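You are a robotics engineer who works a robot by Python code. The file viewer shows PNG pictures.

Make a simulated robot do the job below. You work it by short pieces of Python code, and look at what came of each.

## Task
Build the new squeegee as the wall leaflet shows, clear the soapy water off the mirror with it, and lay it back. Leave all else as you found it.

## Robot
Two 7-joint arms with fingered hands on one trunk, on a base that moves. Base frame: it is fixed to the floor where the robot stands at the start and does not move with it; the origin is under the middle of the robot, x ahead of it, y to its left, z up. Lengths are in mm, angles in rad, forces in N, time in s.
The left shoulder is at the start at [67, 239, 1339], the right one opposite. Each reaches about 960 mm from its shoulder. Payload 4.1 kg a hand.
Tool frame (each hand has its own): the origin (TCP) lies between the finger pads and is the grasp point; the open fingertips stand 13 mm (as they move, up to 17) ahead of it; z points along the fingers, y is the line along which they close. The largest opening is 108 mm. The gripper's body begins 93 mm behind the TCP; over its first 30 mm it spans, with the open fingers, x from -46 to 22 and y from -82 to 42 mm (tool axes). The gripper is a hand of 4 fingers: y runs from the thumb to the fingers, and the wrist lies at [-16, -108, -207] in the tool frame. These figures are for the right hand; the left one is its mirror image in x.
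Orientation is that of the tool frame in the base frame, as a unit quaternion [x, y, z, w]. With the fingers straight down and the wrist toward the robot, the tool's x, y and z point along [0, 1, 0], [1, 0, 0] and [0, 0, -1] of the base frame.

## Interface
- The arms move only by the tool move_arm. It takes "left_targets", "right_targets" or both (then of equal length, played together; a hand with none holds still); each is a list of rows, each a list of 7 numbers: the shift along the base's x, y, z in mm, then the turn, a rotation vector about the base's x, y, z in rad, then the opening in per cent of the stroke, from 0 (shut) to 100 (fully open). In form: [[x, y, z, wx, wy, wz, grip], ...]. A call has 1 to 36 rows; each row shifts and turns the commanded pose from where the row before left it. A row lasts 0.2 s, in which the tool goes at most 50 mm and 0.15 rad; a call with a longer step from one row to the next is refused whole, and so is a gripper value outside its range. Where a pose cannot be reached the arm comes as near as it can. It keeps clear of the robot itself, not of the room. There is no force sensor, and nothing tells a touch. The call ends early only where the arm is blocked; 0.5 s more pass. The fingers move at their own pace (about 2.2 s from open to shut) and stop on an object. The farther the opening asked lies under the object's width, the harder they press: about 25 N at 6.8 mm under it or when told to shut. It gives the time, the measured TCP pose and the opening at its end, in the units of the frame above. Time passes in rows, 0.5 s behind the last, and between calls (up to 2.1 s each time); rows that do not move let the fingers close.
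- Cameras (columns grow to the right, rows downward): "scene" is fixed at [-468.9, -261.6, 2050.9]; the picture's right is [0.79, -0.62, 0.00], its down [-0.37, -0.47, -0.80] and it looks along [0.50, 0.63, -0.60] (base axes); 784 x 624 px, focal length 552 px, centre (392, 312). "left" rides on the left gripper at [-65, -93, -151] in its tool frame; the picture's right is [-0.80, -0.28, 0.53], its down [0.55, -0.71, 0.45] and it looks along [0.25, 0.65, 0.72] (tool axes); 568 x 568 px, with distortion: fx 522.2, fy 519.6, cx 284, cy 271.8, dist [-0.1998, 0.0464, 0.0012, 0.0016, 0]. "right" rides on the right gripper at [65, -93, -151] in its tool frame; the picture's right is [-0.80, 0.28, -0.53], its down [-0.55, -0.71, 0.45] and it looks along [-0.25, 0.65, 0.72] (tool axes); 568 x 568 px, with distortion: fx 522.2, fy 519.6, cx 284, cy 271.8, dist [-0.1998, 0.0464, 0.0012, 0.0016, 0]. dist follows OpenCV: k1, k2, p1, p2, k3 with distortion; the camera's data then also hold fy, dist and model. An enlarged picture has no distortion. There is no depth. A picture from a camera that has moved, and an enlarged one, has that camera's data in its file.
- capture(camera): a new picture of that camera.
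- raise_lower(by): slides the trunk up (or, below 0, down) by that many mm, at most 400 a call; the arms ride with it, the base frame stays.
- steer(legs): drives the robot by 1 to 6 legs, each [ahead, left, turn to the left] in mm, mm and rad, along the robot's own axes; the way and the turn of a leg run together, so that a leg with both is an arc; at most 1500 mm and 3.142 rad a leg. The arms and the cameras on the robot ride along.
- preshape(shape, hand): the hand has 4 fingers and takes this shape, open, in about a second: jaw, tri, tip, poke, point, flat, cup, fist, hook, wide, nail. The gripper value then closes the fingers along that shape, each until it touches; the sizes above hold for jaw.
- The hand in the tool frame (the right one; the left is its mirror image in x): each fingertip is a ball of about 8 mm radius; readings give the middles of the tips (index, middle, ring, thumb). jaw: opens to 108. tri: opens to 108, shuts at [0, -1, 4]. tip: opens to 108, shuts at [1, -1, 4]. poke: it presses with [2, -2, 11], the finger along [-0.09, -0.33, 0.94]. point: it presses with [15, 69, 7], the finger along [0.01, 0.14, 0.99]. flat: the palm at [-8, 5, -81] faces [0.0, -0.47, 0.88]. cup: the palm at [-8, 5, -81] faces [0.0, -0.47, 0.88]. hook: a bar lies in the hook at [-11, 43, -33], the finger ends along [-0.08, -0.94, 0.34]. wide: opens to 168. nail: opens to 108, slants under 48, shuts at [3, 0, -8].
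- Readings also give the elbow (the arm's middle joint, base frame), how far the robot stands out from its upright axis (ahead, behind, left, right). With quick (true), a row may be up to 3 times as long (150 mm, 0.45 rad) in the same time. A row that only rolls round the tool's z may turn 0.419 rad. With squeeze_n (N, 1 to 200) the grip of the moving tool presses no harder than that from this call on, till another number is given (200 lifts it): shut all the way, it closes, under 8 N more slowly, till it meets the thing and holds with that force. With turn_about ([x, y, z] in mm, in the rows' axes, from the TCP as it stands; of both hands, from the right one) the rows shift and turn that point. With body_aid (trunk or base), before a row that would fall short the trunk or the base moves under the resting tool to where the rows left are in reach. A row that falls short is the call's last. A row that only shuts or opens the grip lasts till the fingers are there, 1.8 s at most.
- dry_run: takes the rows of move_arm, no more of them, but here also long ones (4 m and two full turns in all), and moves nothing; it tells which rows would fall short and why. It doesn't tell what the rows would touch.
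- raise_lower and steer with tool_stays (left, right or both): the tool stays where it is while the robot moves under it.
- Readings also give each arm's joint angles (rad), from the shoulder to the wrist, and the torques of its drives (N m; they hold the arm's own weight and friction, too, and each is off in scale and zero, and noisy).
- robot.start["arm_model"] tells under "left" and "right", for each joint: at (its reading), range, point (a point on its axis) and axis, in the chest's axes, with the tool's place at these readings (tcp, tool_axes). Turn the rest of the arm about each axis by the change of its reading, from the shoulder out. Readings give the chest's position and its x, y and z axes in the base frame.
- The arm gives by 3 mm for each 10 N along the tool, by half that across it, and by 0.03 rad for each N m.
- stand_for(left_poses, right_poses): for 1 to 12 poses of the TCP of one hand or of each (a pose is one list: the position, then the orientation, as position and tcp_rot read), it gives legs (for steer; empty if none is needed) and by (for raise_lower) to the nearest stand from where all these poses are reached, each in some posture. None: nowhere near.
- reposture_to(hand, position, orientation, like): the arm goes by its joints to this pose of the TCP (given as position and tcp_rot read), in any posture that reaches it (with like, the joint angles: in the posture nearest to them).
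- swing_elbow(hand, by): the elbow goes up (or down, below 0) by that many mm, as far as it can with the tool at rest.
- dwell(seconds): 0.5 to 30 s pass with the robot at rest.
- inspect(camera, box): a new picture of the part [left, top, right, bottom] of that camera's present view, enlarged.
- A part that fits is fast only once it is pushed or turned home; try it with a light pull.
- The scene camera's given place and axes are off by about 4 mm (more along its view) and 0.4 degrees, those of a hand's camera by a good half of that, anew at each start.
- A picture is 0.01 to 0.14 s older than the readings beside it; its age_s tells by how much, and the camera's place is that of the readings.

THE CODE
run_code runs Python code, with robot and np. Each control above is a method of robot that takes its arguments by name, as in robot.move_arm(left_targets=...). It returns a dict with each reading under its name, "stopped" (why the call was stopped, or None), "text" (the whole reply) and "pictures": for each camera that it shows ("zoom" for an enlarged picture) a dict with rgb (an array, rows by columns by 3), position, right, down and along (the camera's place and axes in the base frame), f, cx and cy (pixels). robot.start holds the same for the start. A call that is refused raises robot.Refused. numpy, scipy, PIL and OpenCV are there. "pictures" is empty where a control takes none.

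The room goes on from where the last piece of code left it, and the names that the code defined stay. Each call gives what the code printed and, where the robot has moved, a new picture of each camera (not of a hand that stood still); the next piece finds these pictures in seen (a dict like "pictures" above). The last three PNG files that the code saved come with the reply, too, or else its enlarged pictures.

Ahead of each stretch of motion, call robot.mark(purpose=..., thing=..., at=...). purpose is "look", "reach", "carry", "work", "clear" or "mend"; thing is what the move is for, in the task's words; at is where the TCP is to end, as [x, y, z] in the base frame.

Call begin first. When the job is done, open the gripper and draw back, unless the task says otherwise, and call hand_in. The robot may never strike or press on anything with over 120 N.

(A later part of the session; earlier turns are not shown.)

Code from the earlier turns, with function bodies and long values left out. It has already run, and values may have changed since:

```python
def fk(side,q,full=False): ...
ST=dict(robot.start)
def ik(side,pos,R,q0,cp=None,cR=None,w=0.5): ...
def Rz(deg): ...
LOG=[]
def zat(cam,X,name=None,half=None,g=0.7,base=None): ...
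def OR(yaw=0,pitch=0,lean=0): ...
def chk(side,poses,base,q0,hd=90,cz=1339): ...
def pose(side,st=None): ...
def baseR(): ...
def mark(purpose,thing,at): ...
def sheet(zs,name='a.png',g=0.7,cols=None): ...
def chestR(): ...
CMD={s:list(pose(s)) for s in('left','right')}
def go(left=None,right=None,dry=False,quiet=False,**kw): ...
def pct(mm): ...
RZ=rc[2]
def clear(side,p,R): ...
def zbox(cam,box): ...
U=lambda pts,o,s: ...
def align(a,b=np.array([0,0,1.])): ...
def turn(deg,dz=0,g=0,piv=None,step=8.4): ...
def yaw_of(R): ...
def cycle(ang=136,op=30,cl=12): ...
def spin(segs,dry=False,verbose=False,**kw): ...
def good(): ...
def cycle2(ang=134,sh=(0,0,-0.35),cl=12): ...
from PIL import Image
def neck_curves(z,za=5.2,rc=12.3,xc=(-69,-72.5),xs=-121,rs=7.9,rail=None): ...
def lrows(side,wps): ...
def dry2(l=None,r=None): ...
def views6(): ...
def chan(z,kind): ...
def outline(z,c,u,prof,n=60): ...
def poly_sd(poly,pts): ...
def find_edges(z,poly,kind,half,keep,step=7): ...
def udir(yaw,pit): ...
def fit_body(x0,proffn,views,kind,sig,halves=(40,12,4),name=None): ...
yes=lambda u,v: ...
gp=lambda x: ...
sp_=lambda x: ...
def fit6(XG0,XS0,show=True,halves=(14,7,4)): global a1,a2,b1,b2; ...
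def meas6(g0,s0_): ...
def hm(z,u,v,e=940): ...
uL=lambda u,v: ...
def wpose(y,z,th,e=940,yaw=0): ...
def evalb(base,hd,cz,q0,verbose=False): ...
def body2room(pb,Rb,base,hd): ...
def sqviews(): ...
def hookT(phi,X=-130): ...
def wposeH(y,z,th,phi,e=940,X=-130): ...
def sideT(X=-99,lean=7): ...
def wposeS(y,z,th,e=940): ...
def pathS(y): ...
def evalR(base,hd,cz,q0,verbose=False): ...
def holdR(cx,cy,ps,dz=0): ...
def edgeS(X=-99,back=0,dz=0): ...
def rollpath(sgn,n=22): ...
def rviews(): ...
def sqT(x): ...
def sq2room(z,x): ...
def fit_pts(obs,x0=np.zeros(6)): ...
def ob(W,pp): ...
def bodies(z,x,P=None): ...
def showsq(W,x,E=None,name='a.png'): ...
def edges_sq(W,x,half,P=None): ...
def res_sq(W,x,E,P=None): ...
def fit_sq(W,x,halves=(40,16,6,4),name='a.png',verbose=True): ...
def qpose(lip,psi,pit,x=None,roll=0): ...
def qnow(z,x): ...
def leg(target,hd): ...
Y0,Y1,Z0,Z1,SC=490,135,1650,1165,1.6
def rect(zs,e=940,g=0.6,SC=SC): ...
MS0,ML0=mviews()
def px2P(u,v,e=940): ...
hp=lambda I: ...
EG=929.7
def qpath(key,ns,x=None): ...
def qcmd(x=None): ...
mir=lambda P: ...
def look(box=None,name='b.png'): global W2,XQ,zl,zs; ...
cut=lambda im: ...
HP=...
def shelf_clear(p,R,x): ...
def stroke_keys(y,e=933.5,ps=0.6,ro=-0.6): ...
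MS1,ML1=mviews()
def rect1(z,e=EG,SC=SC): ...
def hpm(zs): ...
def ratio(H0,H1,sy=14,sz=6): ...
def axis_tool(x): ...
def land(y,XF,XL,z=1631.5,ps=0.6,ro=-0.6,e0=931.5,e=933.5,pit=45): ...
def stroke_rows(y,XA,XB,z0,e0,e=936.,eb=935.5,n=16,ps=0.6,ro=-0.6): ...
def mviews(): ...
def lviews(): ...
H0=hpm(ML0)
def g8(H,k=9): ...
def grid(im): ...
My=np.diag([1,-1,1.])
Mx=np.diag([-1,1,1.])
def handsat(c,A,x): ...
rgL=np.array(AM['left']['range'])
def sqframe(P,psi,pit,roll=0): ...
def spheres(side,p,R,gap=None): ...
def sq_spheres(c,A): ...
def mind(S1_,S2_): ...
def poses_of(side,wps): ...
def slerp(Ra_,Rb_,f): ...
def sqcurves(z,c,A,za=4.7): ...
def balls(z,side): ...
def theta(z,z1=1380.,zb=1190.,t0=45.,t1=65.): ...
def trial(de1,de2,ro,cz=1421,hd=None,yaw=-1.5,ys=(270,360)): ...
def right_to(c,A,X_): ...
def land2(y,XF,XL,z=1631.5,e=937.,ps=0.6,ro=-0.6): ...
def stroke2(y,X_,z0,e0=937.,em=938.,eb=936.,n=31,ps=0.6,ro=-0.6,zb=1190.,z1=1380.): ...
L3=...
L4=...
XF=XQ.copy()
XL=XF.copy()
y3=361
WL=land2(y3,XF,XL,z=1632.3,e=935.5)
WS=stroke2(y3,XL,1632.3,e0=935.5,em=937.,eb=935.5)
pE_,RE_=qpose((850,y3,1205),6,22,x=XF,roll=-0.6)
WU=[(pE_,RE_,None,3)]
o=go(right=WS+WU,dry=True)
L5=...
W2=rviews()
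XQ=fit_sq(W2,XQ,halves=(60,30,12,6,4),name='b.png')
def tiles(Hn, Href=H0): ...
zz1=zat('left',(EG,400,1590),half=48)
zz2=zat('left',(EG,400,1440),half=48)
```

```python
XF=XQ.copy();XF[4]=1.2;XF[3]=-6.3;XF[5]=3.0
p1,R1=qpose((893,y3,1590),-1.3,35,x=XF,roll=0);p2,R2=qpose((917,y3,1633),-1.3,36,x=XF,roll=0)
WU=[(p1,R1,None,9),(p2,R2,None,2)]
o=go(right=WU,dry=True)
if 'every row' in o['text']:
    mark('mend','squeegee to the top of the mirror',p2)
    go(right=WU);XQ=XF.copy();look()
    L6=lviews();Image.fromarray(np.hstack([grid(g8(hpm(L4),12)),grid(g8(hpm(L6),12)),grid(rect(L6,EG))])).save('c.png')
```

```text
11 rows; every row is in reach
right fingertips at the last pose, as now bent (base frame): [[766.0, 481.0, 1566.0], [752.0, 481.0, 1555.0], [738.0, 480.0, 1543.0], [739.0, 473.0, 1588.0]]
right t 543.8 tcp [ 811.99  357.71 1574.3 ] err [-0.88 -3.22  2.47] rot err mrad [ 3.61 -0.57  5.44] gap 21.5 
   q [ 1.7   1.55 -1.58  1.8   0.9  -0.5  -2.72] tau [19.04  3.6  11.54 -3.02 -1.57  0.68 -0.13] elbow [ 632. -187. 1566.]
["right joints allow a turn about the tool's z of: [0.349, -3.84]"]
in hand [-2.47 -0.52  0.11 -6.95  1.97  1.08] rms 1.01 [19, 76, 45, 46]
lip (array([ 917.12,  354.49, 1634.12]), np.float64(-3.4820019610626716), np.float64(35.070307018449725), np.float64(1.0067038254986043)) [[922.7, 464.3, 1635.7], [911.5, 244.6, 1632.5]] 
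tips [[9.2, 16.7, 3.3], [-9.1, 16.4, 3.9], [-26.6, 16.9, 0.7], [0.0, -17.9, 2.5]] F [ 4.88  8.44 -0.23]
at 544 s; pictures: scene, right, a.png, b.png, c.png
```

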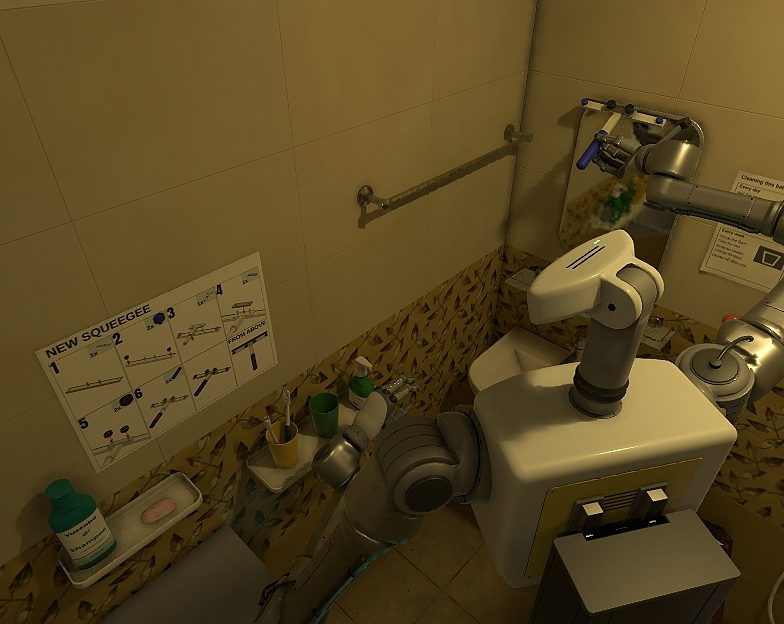

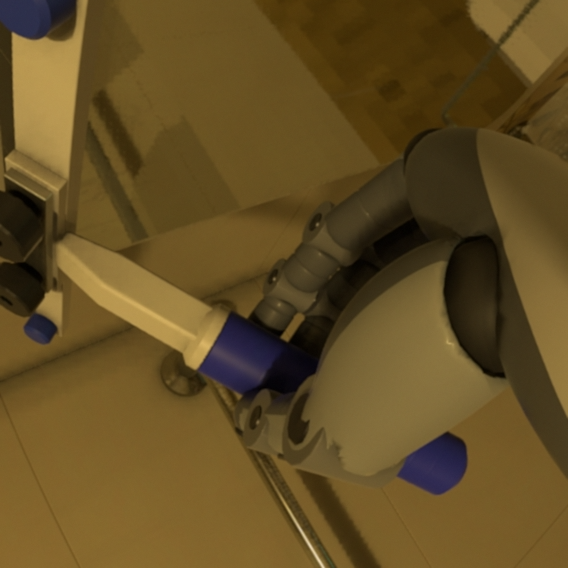

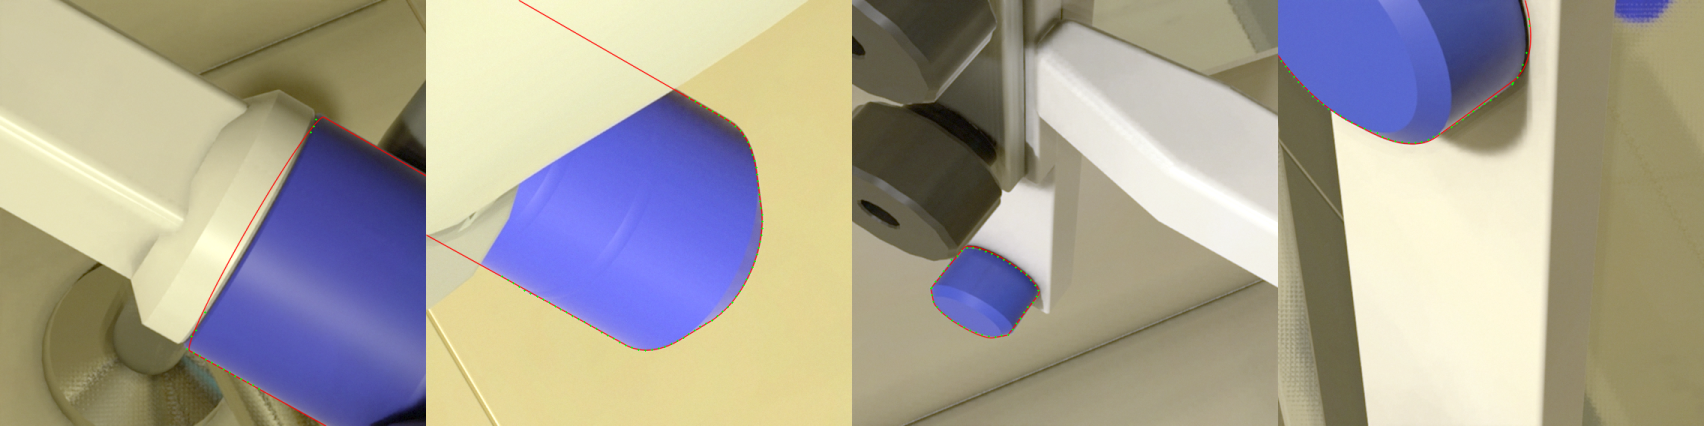

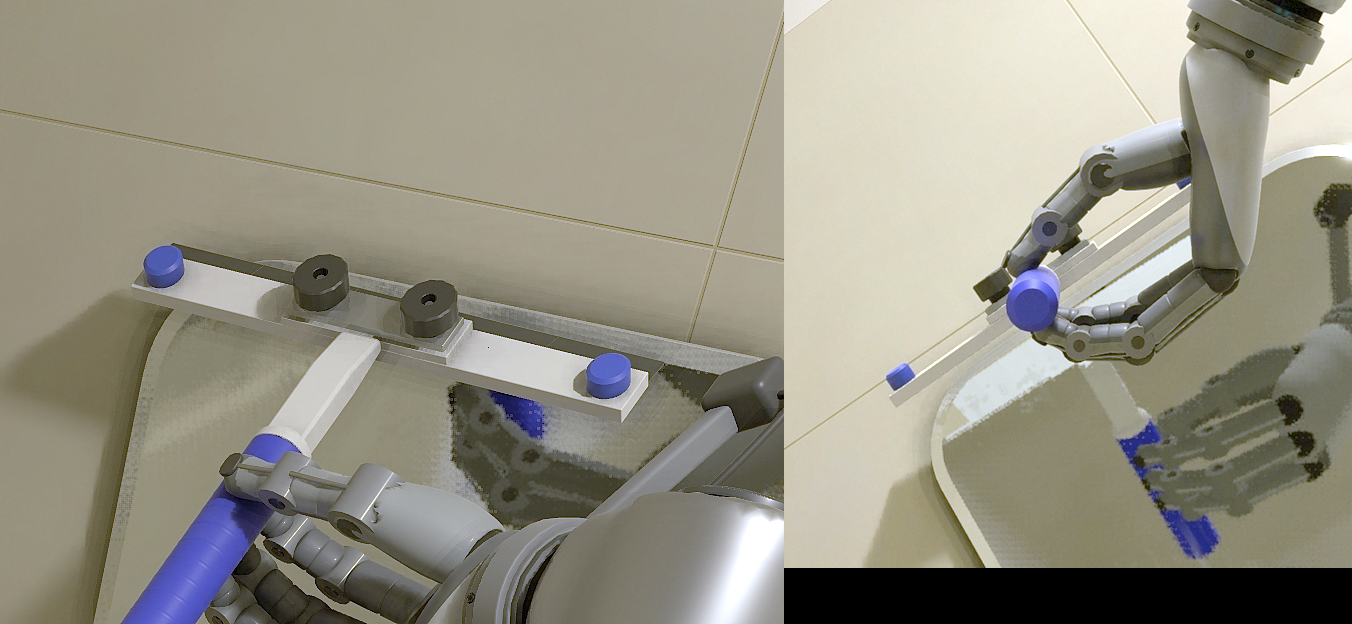

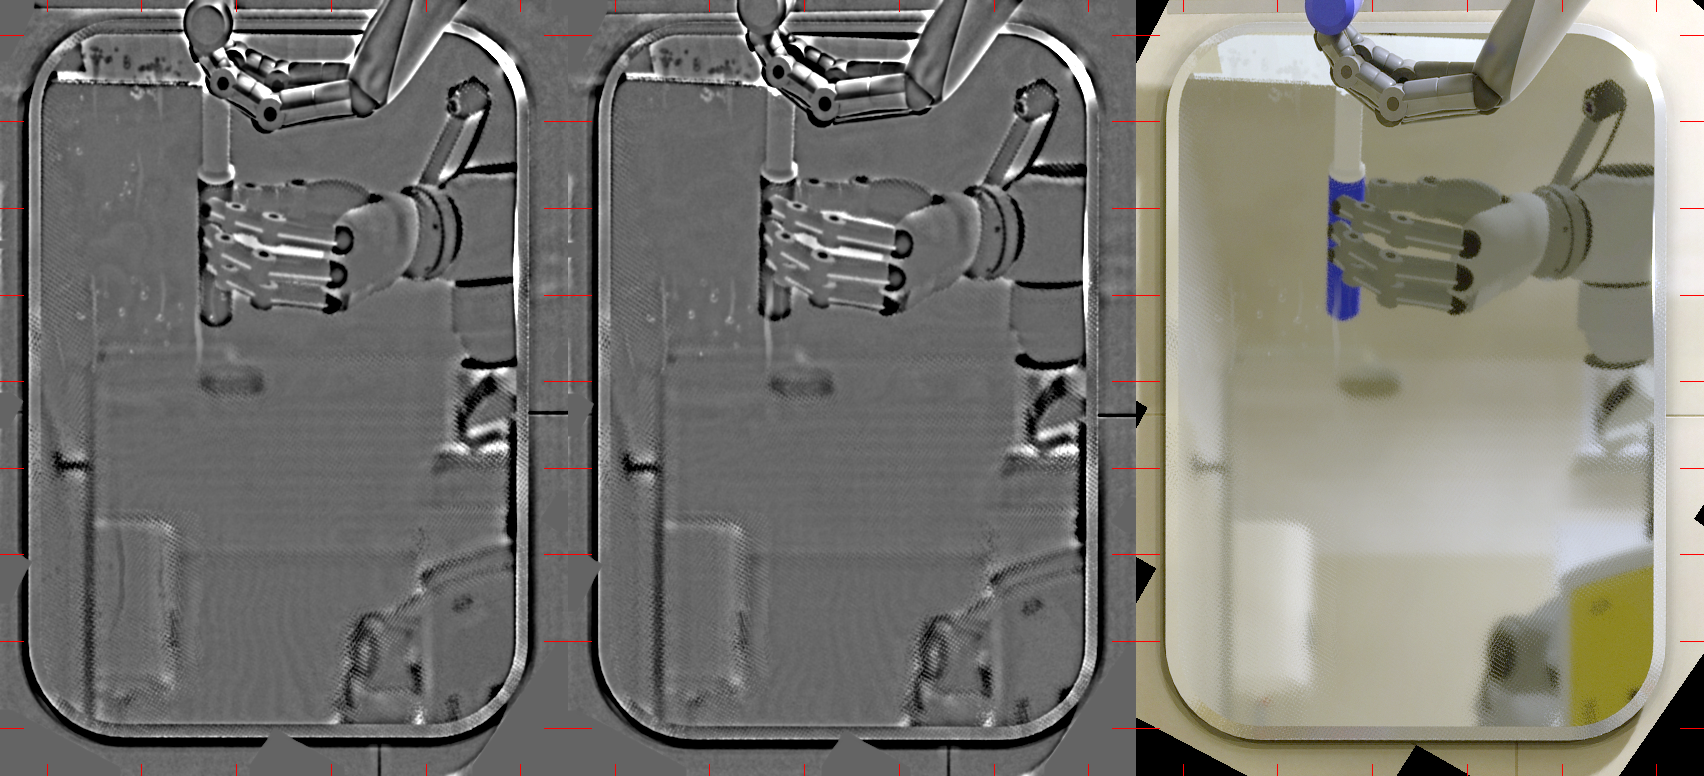

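```python
XF=XQ.copy();XL=XF.copy();XL[4]=-7.5;XL[2]=1.6;XL[0]-=0.4
WL=land2(y3,XF,XL,z=1630.8,e=935.5,ps=-1.0,ro=0);WL[0]=(WL[0][0],WL[0][1],None,1);stF=dict(ST)
mark('mend','wipe the mirror with the squeegee',WL[-1][0])
go(right=WL);XQ=XL.copy();look();print(qcmd(XL))
```

```text
right t 545.5 tcp [ 839.95  357.37 1555.  ] err [-3.89 -2.95  1.97] rot err mrad [  4.25 -12.53   1.85] gap 20.3 
   q [ 1.68  1.54 -1.63  1.71  1.   -0.39 -2.88] tau [17.83  5.58 10.17 -4.34 -0.96  0.22  0.32] elbow [ 637. -180. 1566.]
["right joints allow a turn about the tool's z of: [0.0, -3.491]"]
in hand [-2.99 -0.2   1.44 -6.91 -6.3   1.87] rms 0.83 [3, 62, 36, 45]
lip (array([ 932.71,  361.39, 1632.41]), np.float64(0.11155450533492192), np.float64(44.51014608070851), np.float64(-0.43185787729642994)) [[933.1, 471.4, 1631.8], [932.3, 251.4, 1633.0]] 
tips [[9.2, 15.0, 3.8], [-9.1, 16.4, 3.9], [-26.5, 17.9, 0.9], [-1.5, -19.3, 2.2]] F [-5.6  -1.88  0.29]
(array([ 935.5,  361. , 1630.8]), np.float64(-0.9999999999999994), np.float64(45.0), np.float64(-4.969616689786745e-16))
at 546 s; pictures: scene, right, a.png, b.png
```

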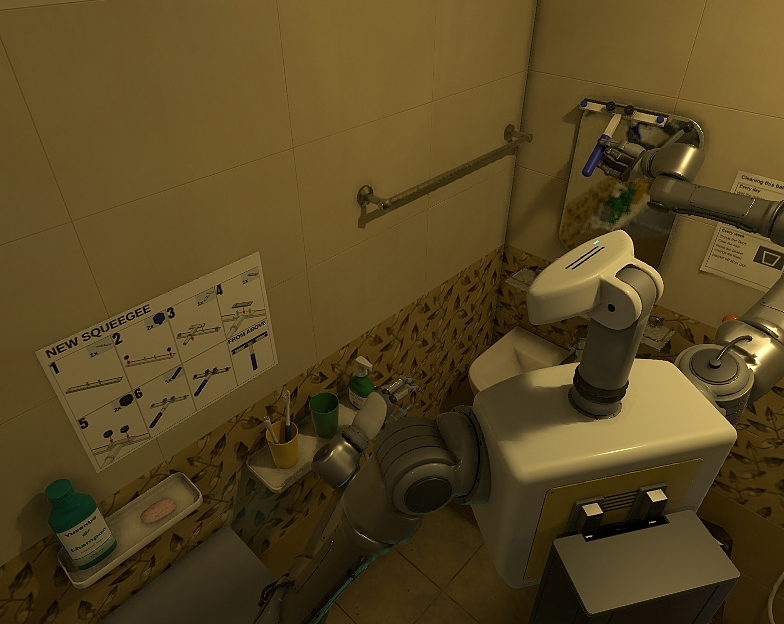

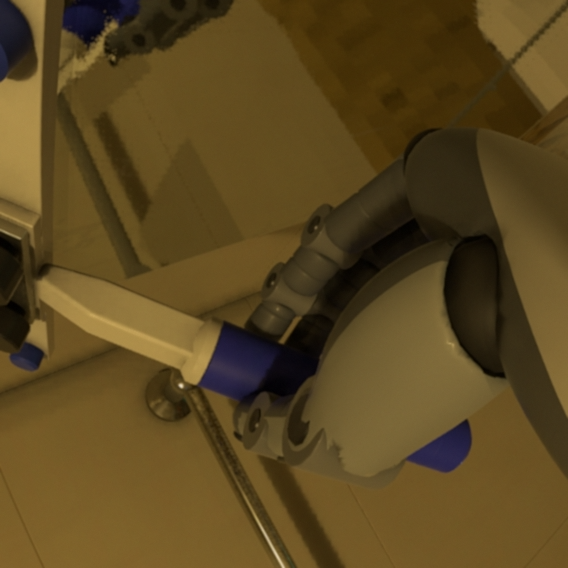

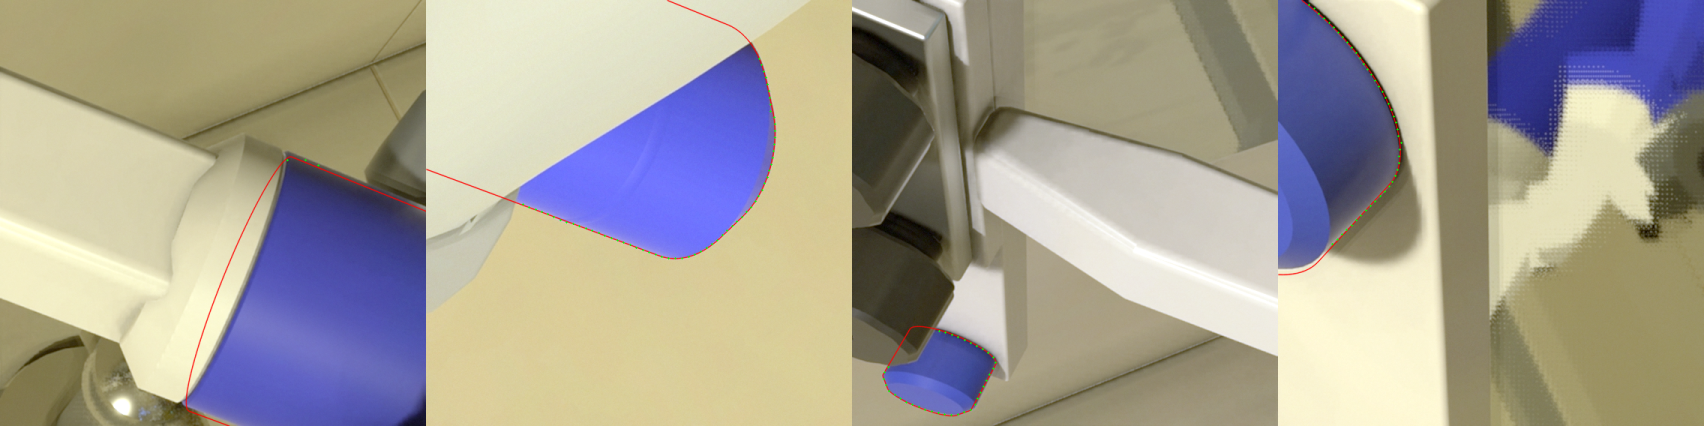

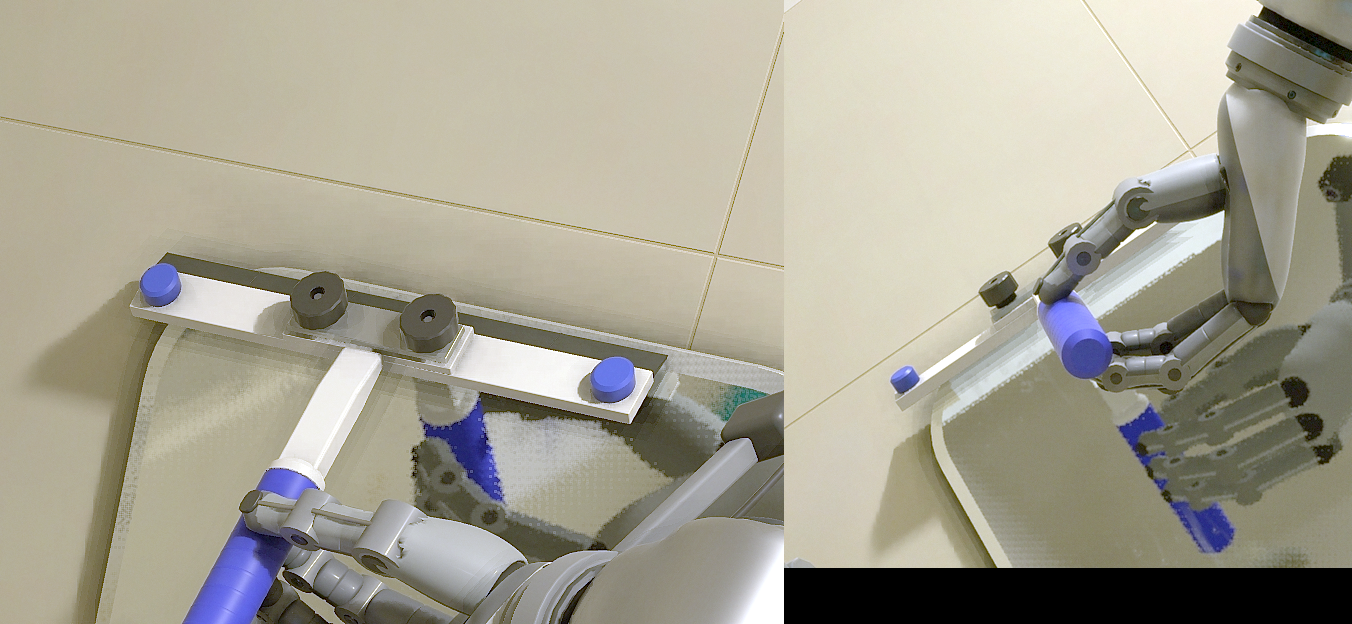

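```python
def stroke3(y,X_,z0,prof,n=31,ps=-1.0,ro=0,zb=1191.,z1=1380.):
    W=[];u=np.r_[0.5,np.ones(n-1)];zs_=z0+(zb-z0)*np.cumsum(u)/u.sum()
    for z in zs_:
        e=np.interp(-z,[-a for a,_ in prof],[c for _,c in prof])
        W.append((*qpose((e,y,z),ps,90-theta(z,z1=z1,zb=zb),x=X_,roll=ro),None,1))
    W.append((*qpose((prof[-1][1]-30,y,zb+3),ps,90-theta(zb,z1=z1,zb=zb),x=X_,roll=ro),None,2))
    return W
WS=stroke3(y3,XL,1630.8,[(1630.8,935.5),(1595,937.3),(1500,938),(1410,939.3),(1340,938),(1191,933.5)])
print([shelf_clear(w[0],w[1],XL) for w in WS[-7:]])
pE_,RE_=qpose((850,y3,1205),6,20,x=XF,roll=-0.6)
WU=[(pE_,RE_,None,3)]
o=go(right=WS+WU,dry=True)
if 'every row' in o['text'] and min(shelf_clear(w[0],w[1],XL) for w in WS)>=9:
    mark('mend','wipe the mirror with the squeegee',WS[-2][0])
    go(right=WS+WU);XQ=XF.copy();XQ[5]+=2;XQ[4]=0;W2=rviews();XQ=fit_sq(W2,XQ,halves=(90,40,16,6,4),name='b.png');print(qnow(W2['col'],XQ))
    L7=lviews();Image.fromarray(np.hstack([grid(g8(hpm(L5),12)),grid(g8(hpm(L7),12)),grid(rect(L7,EG))])).save('a.png')
```

```text
[np.float64(50.0), np.float64(41.6), np.float64(34.0), np.float64(26.4), np.float64(18.8), np.float64(12.8), np.float64(28.5)]
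36 rows; every row is in reach
right fingertips at the last pose, as now bent (base frame): [[686.0, 456.0, 1167.0], [670.0, 455.0, 1159.0], [654.0, 450.0, 1151.0], [666.0, 447.0, 1194.0]]
right t 553.3 tcp [ 732.54  345.01 1177.6 ] err [-1.65 -1.45  2.64] rot err mrad [0.59 1.79 4.24] gap 21.1 
   q [ 0.53  1.22 -0.96  1.74  0.02 -0.24 -2.26] tau [17.03 16.78 10.75  2.79 -1.13  0.21 -0.13] elbow [ 635. -204. 1312.]
["right joints allow a turn about the tool's z of: [6.283, -3.491]"]
in hand [-2.99 -0.36 -0.96 -7.43 -0.43  4.41] rms 1.17 [30, 74, 44, 14]
(array([ 845.95,  366.08, 1211.87]), np.float64(9.770776288497652), np.float64(22.400658469914244), np.float64(-2.3359776023538945))
at 554 s; pictures: scene, right, b.png, a.png
```

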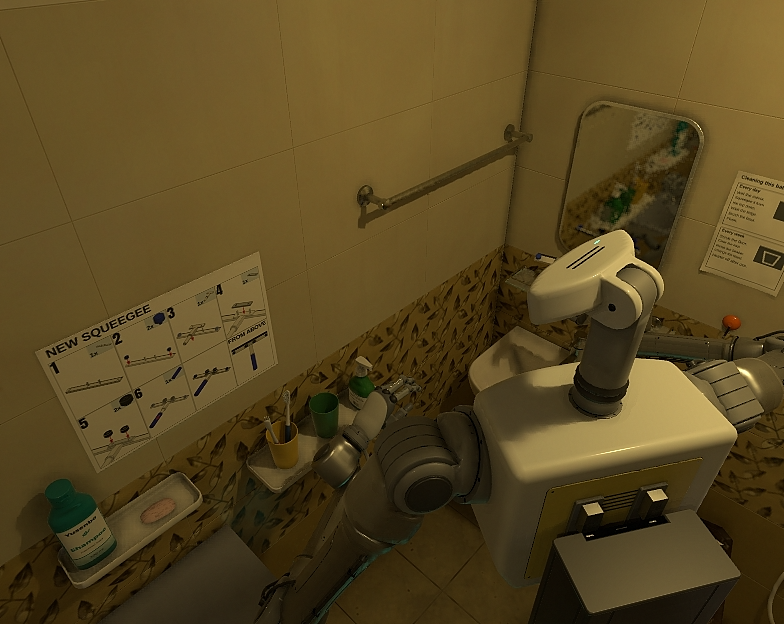

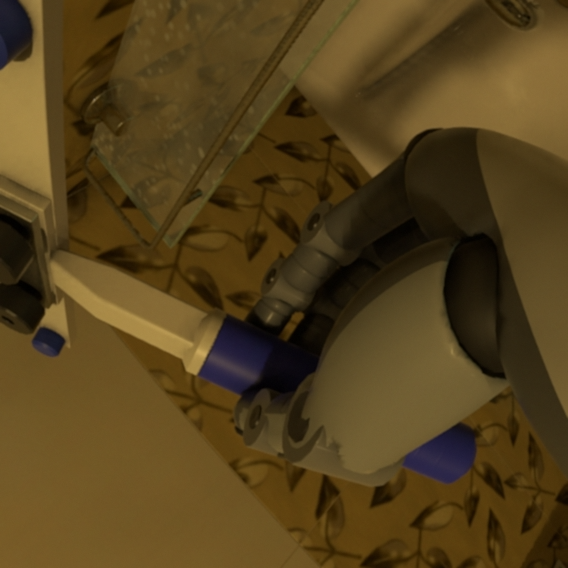

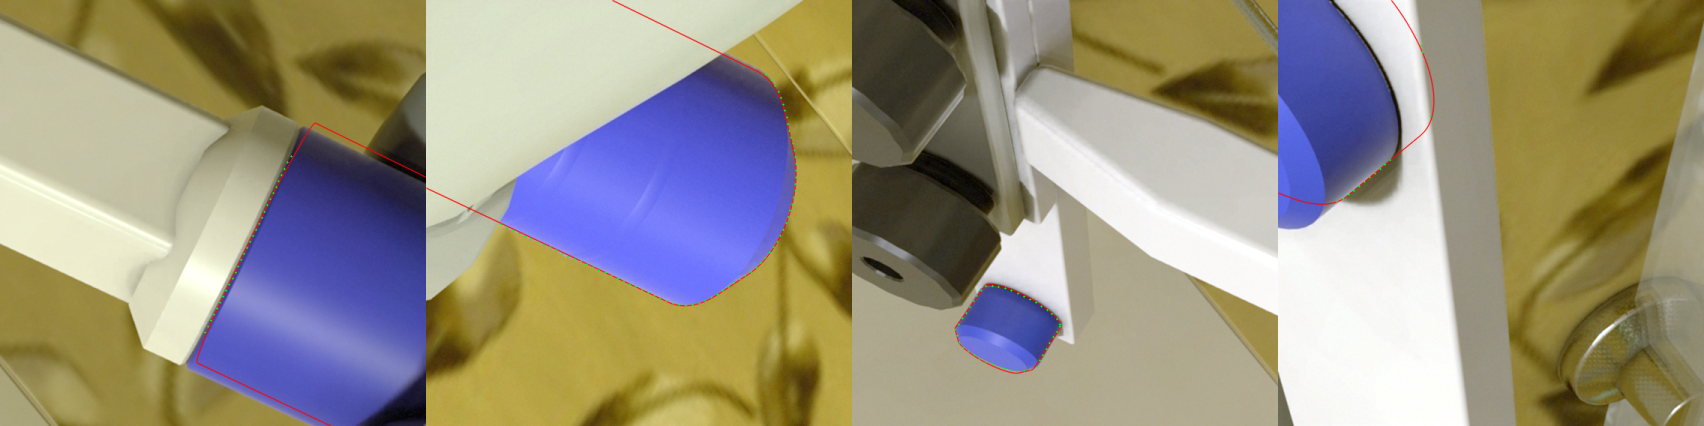

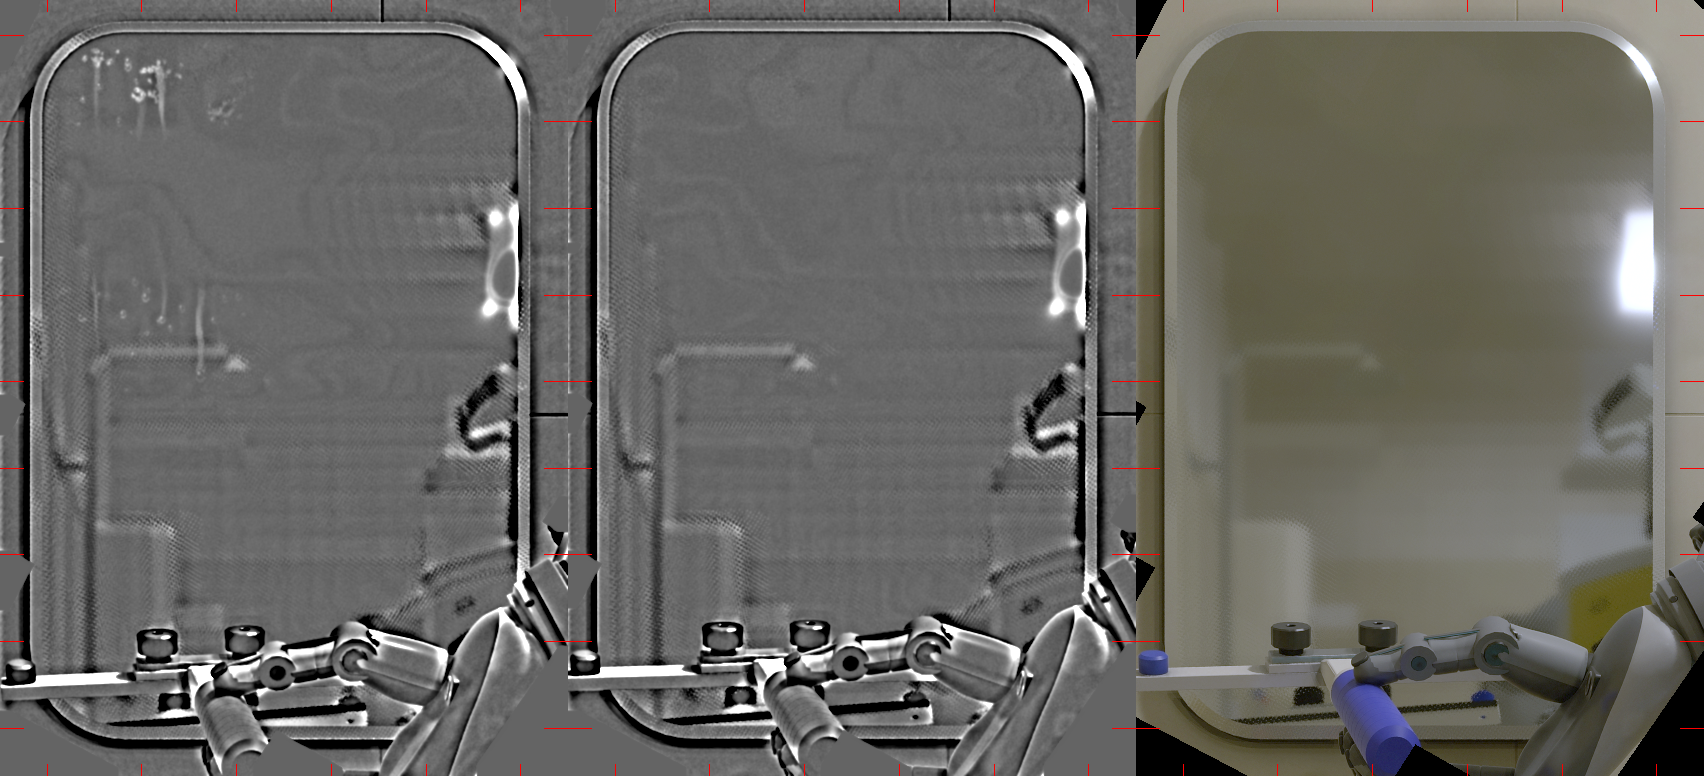

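```python
XQ=np.array([-2.5,-0.2,-0.3,-8.5,-0.5,4.8]);XQ=fit_sq(W2,XQ,halves=(40,16,8,6,4),name='b.png')
for e_ in LOG:
    if 300<e_['clock']<400 and e_.get('left_shape')=='tri':
        p,R=pose('left',e_);print(e_['clock'],p.round(),round(np.degrees(np.arctan2(-R[1,1],-R[0,1]))),np.round(e_['left_joint angles'],2),np.round(e_['robot x, y, heading'],2))
def leftrel(lean,x=-41,z=None):
    R=My@OR(0,2,lean)@Mx;return np.array([x,0.2,5.3+4*np.cos(np.radians(lean))]),R
TLq,RLq=leftrel(11)
qH=np.array([1.83,0.56,-1.71,1.31,-0.56,0.7,1.65])
cT=np.array([-322,530,RZ]);psT=123
pT,RT_=cT+Rz(psT)@TLq,Rz(psT)@RLq;print(pT,clear('left',pT,RT_))
for bx,by,hd in[(-296,-102,89),(-200,-90,100),(-100,-70,110),(-50,-50,120),(0,-20,130),(-150,-100,90)]:
  for cz in(1421,1338):
    print((bx,by,hd,cz),end=' ');cp_=np.r_[bx,by,cz]
    q,e=ik('left',pT,RT_,qH,cp=cp_,cR=Rz(hd),w=1);print(q.round(2),round(e,1),round(np.min(np.minimum(q-rgL[:,0],rgL[:,1]-q)),2),(cp_+Rz(hd)@fk('left',q,True)[2][3]).round())
```

```text
in hand [-3.   -0.25 -0.13 -8.62 -1.16  4.46] rms 1.16 [37, 78, 44, 38]
300.5 [-591.  469.  818.] -40 [ 0.36  0.66 -0.96  1.75 -0.01 -1.63  1.88] [-277.6 -145.     1.7]
304.3 [-276.  432.  853.] -34 [ 0.49 -0.08 -0.99  1.38 -0.3  -2.    1.95] [-277.6 -145.     1.7]
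305.4 [-280.  430.  844.] -33 [ 0.5  -0.03 -1.04  1.42 -0.2  -2.    2.03] [-277.6 -145.     1.7]
306.7 [-277.  428.  842.] -33 [ 0.5  -0.04 -1.04  1.41 -0.21 -1.99  2.03] [-277.6 -145.     1.7]
308.0 [-277.  430.  835.] -33 [ 0.5  -0.04 -1.04  1.4  -0.21 -1.98  2.04] [-277.6 -145.     1.7]
311.7 [-281.  430.  835.] -162 [ 1.03  0.66 -1.72  1.76  0.63 -0.41  0.57] [-277.6 -145.     1.7]
315.3 [-277.  430.  836.] -34 [ 0.53 -0.01 -1.06  1.41 -0.12 -1.99  2.06] [-277.6 -145.     1.7]
319.2 [-281.  430.  834.] -168 [ 1.1   0.64 -1.8   1.75  0.74 -0.38  0.45] [-277.6 -145.     1.7]
325.9 [-280.  430.  834.] -168 [ 1.09  0.64 -1.78  1.75  0.76 -0.39  0.43] [-277.6 -145.     1.7]
332.8 [-281.  429.  833.] -168 [ 1.09  0.64 -1.77  1.75  0.77 -0.4   0.41] [-277.6 -145.     1.7]
340.3 [-280.  429.  834.] -167 [ 1.08  0.64 -1.75  1.76  0.78 -0.42  0.4 ] [-277.6 -145.     1.7]
346.8 [-280.  430.  834.] -168 [ 1.08  0.64 -1.76  1.75  0.78 -0.41  0.4 ] [-277.6 -145.     1.7]
353.6 [-280.  429.  834.] -167 [ 1.08  0.64 -1.76  1.75  0.78 -0.41  0.41] [-277.6 -145.     1.7]
360.3 [-278.  429.  832.] -167 [ 1.07  0.64 -1.75  1.75  0.76 -0.42  0.4 ] [-277.6 -145.     1.7]
367.2 [-279.  431.  833.] -167 [ 1.08  0.64 -1.76  1.75  0.76 -0.4   0.42] [-277.6 -145.     1.7]
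374.1 [-278.  427.  832.] -154 [ 0.91  0.63 -1.59  1.79  0.54 -0.61  0.64] [-277.6 -145.     1.7]
377.5 [-279.  435.  834.] -36 [ 0.52 -0.   -1.06  1.41 -0.13 -1.95  2.01] [-277.6 -145.     1.7]
379.8 [-287.  431.  833.] -36 [ 0.51  0.02 -1.06  1.44 -0.14 -1.96  2.  ] [-277.6 -145.     1.7]
381.5 [-289.  431.  833.] -100 [ 0.59  0.43 -1.31  1.8   0.04 -1.32  1.36] [-277.6 -145.     1.7]
383.1 [-289.  432.  834.] -161 [ 0.98  0.66 -1.66  1.78  0.64 -0.51  0.53] [-277.5 -145.     1.7]
388.3 [-288.  429.  832.] -38 [ 0.49  0.02 -1.05  1.46 -0.16 -1.94  1.97] [-277.6 -145.     1.7]
391.2 [-296.  422.  832.] -38 [ 0.47  0.04 -1.06  1.5  -0.17 -1.95  1.96] [-277.5 -145.     1.7]
393.7 [-298.  425.  833.] -154 [ 0.89  0.68 -1.58  1.82  0.52 -0.6   0.63] [-277.6 -145.     1.7]
394.6 [-300.  423.  832.] -154 [ 0.89  0.68 -1.58  1.83  0.52 -0.61  0.63] [-277.6 -145.     1.7]
395.6 [-298.  421.  833.] -167 [ 1.05  0.68 -1.75  1.79  0.74 -0.42  0.4 ] [-277.5 -145.     1.7]
[-299.84  495.51  816.88] (np.float64(33.43952778263137), 'wrist', 'shelfA')
(-296, -102, 89, 1421) [ 0.95  0.45 -1.82  0.95 -0.37  0.25  1.83] 0.0 0.74 [-616.  295. 1220.]
(-296, -102, 89, 1338) [ 1.15  0.58 -1.95  1.25 -0.37  0.15  1.99] 0.0 0.62 [-645.  328. 1218.]
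(-200, -90, 100, 1421) [ 0.96  0.37 -1.83  0.82 -0.37  0.44  1.7 ] 0.0 0.74 [-562.  248. 1215.]
(-200, -90, 100, 1338) [ 1.14  0.52 -1.91  1.13 -0.41  0.34  1.88] 0.0 0.66 [-605.  272. 1208.]
(-100, -70, 110, 1421) [ 0.97  0.28 -1.84  0.61 -0.34  0.67  1.55] 0.0 0.57 [-483.  212. 1209.]
(-100, -70, 110, 1338) [ 1.13  0.46 -1.88  0.98 -0.4   0.55  1.74] 0.0 0.69 [-543.  225. 1199.]
(-50, -50, 120, 1421) [ 1.05  0.02 -2.52  0.3   0.41  0.89  1.33] 0.2 0.04 [-395.  198. 1203.]
(-50, -50, 120, 1338) [ 1.15  0.3  -1.89  0.78 -0.39  0.72  1.65] 0.0 0.68 [-485.  198. 1187.]
(0, -20, 130, 1421) [ 1.06 -0.06 -2.55  0.26  0.35  0.94  1.3 ] 19.1 0.02 [-357.  178. 1204.]
(0, -20, 130, 1338) [ 1.16  0.12 -1.92  0.53 -0.37  0.92  1.55] 0.0 0.49 [-414.  184. 1173.]
(-150, -100, 90, 1421) [ 0.85  0.67 -1.71  0.99 -0.35  0.4   1.62] 0.0 0.85 [-560.  257. 1227.]
(-150, -100, 90, 1338) [ 1.01  0.82 -1.81  1.27 -0.39  0.32  1.79] 0.0 0.76 [-597.  275. 1218.]
at 554 s; pictures: b.png
```

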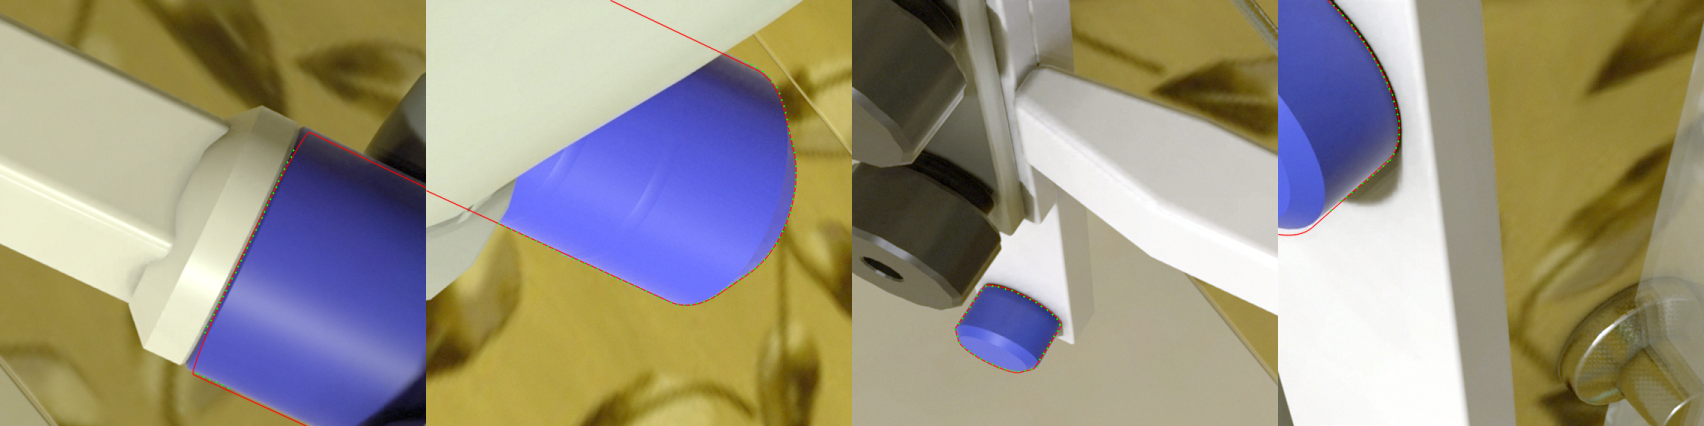

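```python
b,h=baseR();cp,cR=chestR()
PH=np.array([490,372,1265.]);psH,ptH=34,26
cH,AH=sqframe(PH,psH,ptH)
Xn=XQ.copy();Xn[4]=1.5;Xn[5]=3.0
(pLH,RLH),(pRH,RRH)=handsat(cH,AH,Xn);upH=-RLH[:,2]
WR=[(pRH,RRH,None,8)]
R0l=CMD['left'][1]
WLf=[(np.array([280,365,1300.]),slerp(R0l,RLH,0.55),pct(40),7),(pLH+upH*100+[-25,-5,0],slerp(R0l,RLH,0.92),None,5),(pLH+upH*34,RLH,None,3)]
PL_=poses_of('left',WLf);PR_=poses_of('right',WR);print(len(PL_),len(PR_));PR_+= [PR_[-1]]*(len(PL_)-len(PR_))
def spheres(side,p,R,gap=None):
    s=1 if side=='right' else -1
    S_=[([-16,-108,-207],58),([-14,-75,-165],48),([-12,-45,-125],40),([65,-93,-151],22),([45,-100,-180],14),([9,33,-82],13),([-10,33,-82],13),([-30,31,-84],13),([-12,5,-95],28),([-12,-40,-85],22),([-7,-45,-45],13),([-3,-33,-20],11)]+[(c,r_+2) for c,r_ in HP[:5]]
    out=[(p+R@(np.array(c,float)*[s,1,1]),r_) for c,r_ in S_];g=(gap or 20)/2+8
    tp_=[[-28,g,0] if side=='right' else [-28,20,-45],[9,g,4],[-10,g,4],[-1,-g,3]]
    return out+[(p+R@(np.array(c,float)*[s,1,1]),8.5) for c in tp_]
o_,B_=sqT(Xn)
print([ (round(mind(spheres('left',*a,gap=40),spheres('right',*c))),round(mind(spheres('left',*a,gap=40),sq_spheres(c[0]+c[1]@o_,c[1]@B_)))) for a,c in zip(PL_,PR_)])
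print('final',mind(spheres('left',pLH,RLH,40),spheres('right',pRH,RRH,40)))
chk('left',{str(i):w for i,w in enumerate(PL_+[(pLH,RLH)]) if i%3==0},b,ST['left_joint angles'],hd=h,cz=cp[2])
chk('right',{str(i):w for i,w in enumerate(PR_[:8]) if i%3==1},b,ST['right_joint angles'],hd=h,cz=cp[2])
go(left=WLf,right=WR,dry=True);
```

```text
15 8
[(447, 393), (397, 346), (349, 300), (302, 256), (258, 216), (213, 181), (170, 152), (110, 113), (92, 103), (80, 96), (75, 91), (81, 80), (62, 55), (48, 31), (42, 11)]
final 34.22817448891549
0          [-0.02  0.71 -0.54  1.91 -0.31  0.59  0.89] err 0.0 marg 0.6 elb [-314.  267. 1122.] wr [ -25.  438. 1121.] a6 [ 0.16 -0.6  -0.78]
3          [ 0.36  1.02 -0.77  2.09 -0.42  0.33  1.16] err 0.0 marg 0.43 elb [-308.  402. 1233.] wr [  23.  455. 1262.] a6 [-0.04 -0.2  -0.98]
6          [ 1.03  1.21 -1.2   2.1  -0.57  0.31  1.59] err 0.0 marg 0.41 elb [-243.  493. 1402.] wr [  90.  455. 1402.] a6 [-0.1   0.4  -0.91]
9          [ 1.56  0.97 -1.48  1.79 -0.69  0.53  1.88] err 0.0 marg 0.73 elb [-100.  511. 1510.] wr [ 228.  450. 1496.] a6 [-0.03  0.75 -0.66]
12         [ 1.75  0.69 -1.58  1.42 -0.67  0.79  1.87] err 0.0 marg 0.99 elb [  14.  481. 1547.] wr [ 346.  439. 1536.] a6 [-0.05  0.84 -0.54]
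15         [ 1.68  0.54 -1.63  1.24 -0.69  0.82  1.76] err 0.0 marg 0.94 elb [  63.  470. 1505.] wr [ 394.  446. 1469.] a6 [-0.14  0.83 -0.55]
1          [ 0.53  1.22 -0.98  1.86 -0.02 -0.26 -2.28] err 0.0 marg 0.65 elb [ 633. -212. 1311.] wr [ 637.  120. 1248.] a6 [0.33 0.36 0.87]
4          [ 0.54  1.23 -1.03  2.06 -0.08 -0.31 -2.32] err 0.0 marg 0.45 elb [ 634. -213. 1315.] wr [ 569.  115. 1265.] a6 [0.27 0.38 0.88]
7          [ 0.62  1.2  -1.13  2.23 -0.1  -0.38 -2.38] err 0.0 marg 0.28 elb [ 638. -190. 1315.] wr [ 502.  117. 1284.] a6 [0.24 0.4  0.89]
15 rows; every row is in reach
left fingertips at the last pose, as now bent (base frame): [[430.0, 407.0, 1299.0], [444.0, 418.0, 1304.0], [418.0, 447.0, 1369.0], [400.0, 455.0, 1302.0]]
right fingertips at the last pose, as now bent (base frame): [[402.0, 416.0, 1232.0], [387.0, 408.0, 1223.0], [377.0, 395.0, 1214.0], [387.0, 396.0, 1257.0]]
at 554 s; pictures: scene
```

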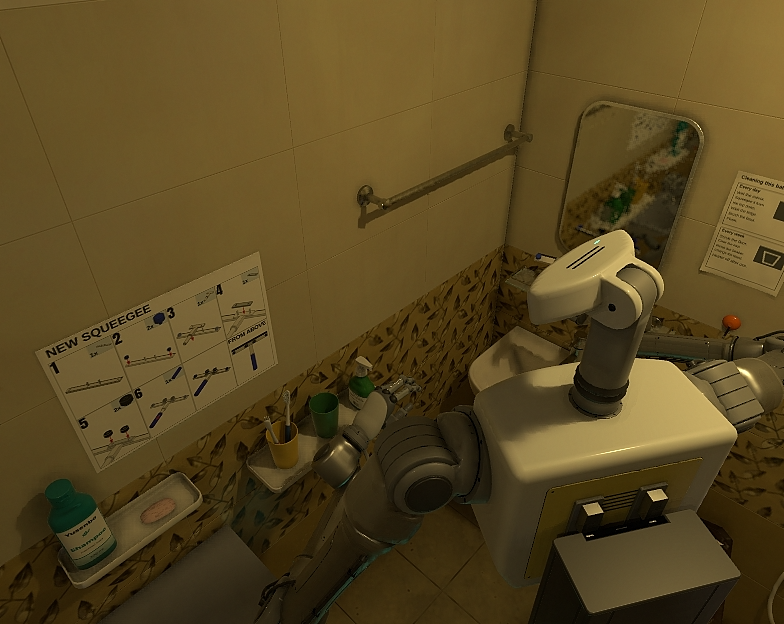

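```python
mark('carry','squeegee',pRH)
go(right=WR)
L8=[zat('left',(EG,y,z),half=48) for z in(1330,1240) for y in(420,312,205)]
S8=[zbox('scene',bx) for bx in([560,92,720,219],[545,165,705,292])]
Image.fromarray(np.hstack([grid(g8(H0,12)),grid(g8(hpm(L8),12)),grid(rect(L8,EG))])).save('a.png')
Image.fromarray(np.hstack([grid(rect(MS0,EG)),grid(rect(S8,EG))])).save('b.png')
```

```text
right t 556.7 tcp [ 449.27  339.22 1239.9 ] err [-0.3  -2.06 -0.13] rot err mrad [ 0.2   4.54 11.64] gap 21.1 
   q [ 0.59  1.22 -1.11  2.25 -0.13 -0.36 -2.37] tau [15.48 11.58  8.96  5.09 -1.26  0.42 -0.12] elbow [ 638. -195. 1319.]
["right joints allow a turn about the tool's z of: [6.283, -3.316]"]
at 557 s; pictures: scene, right, a.png, b.png
```

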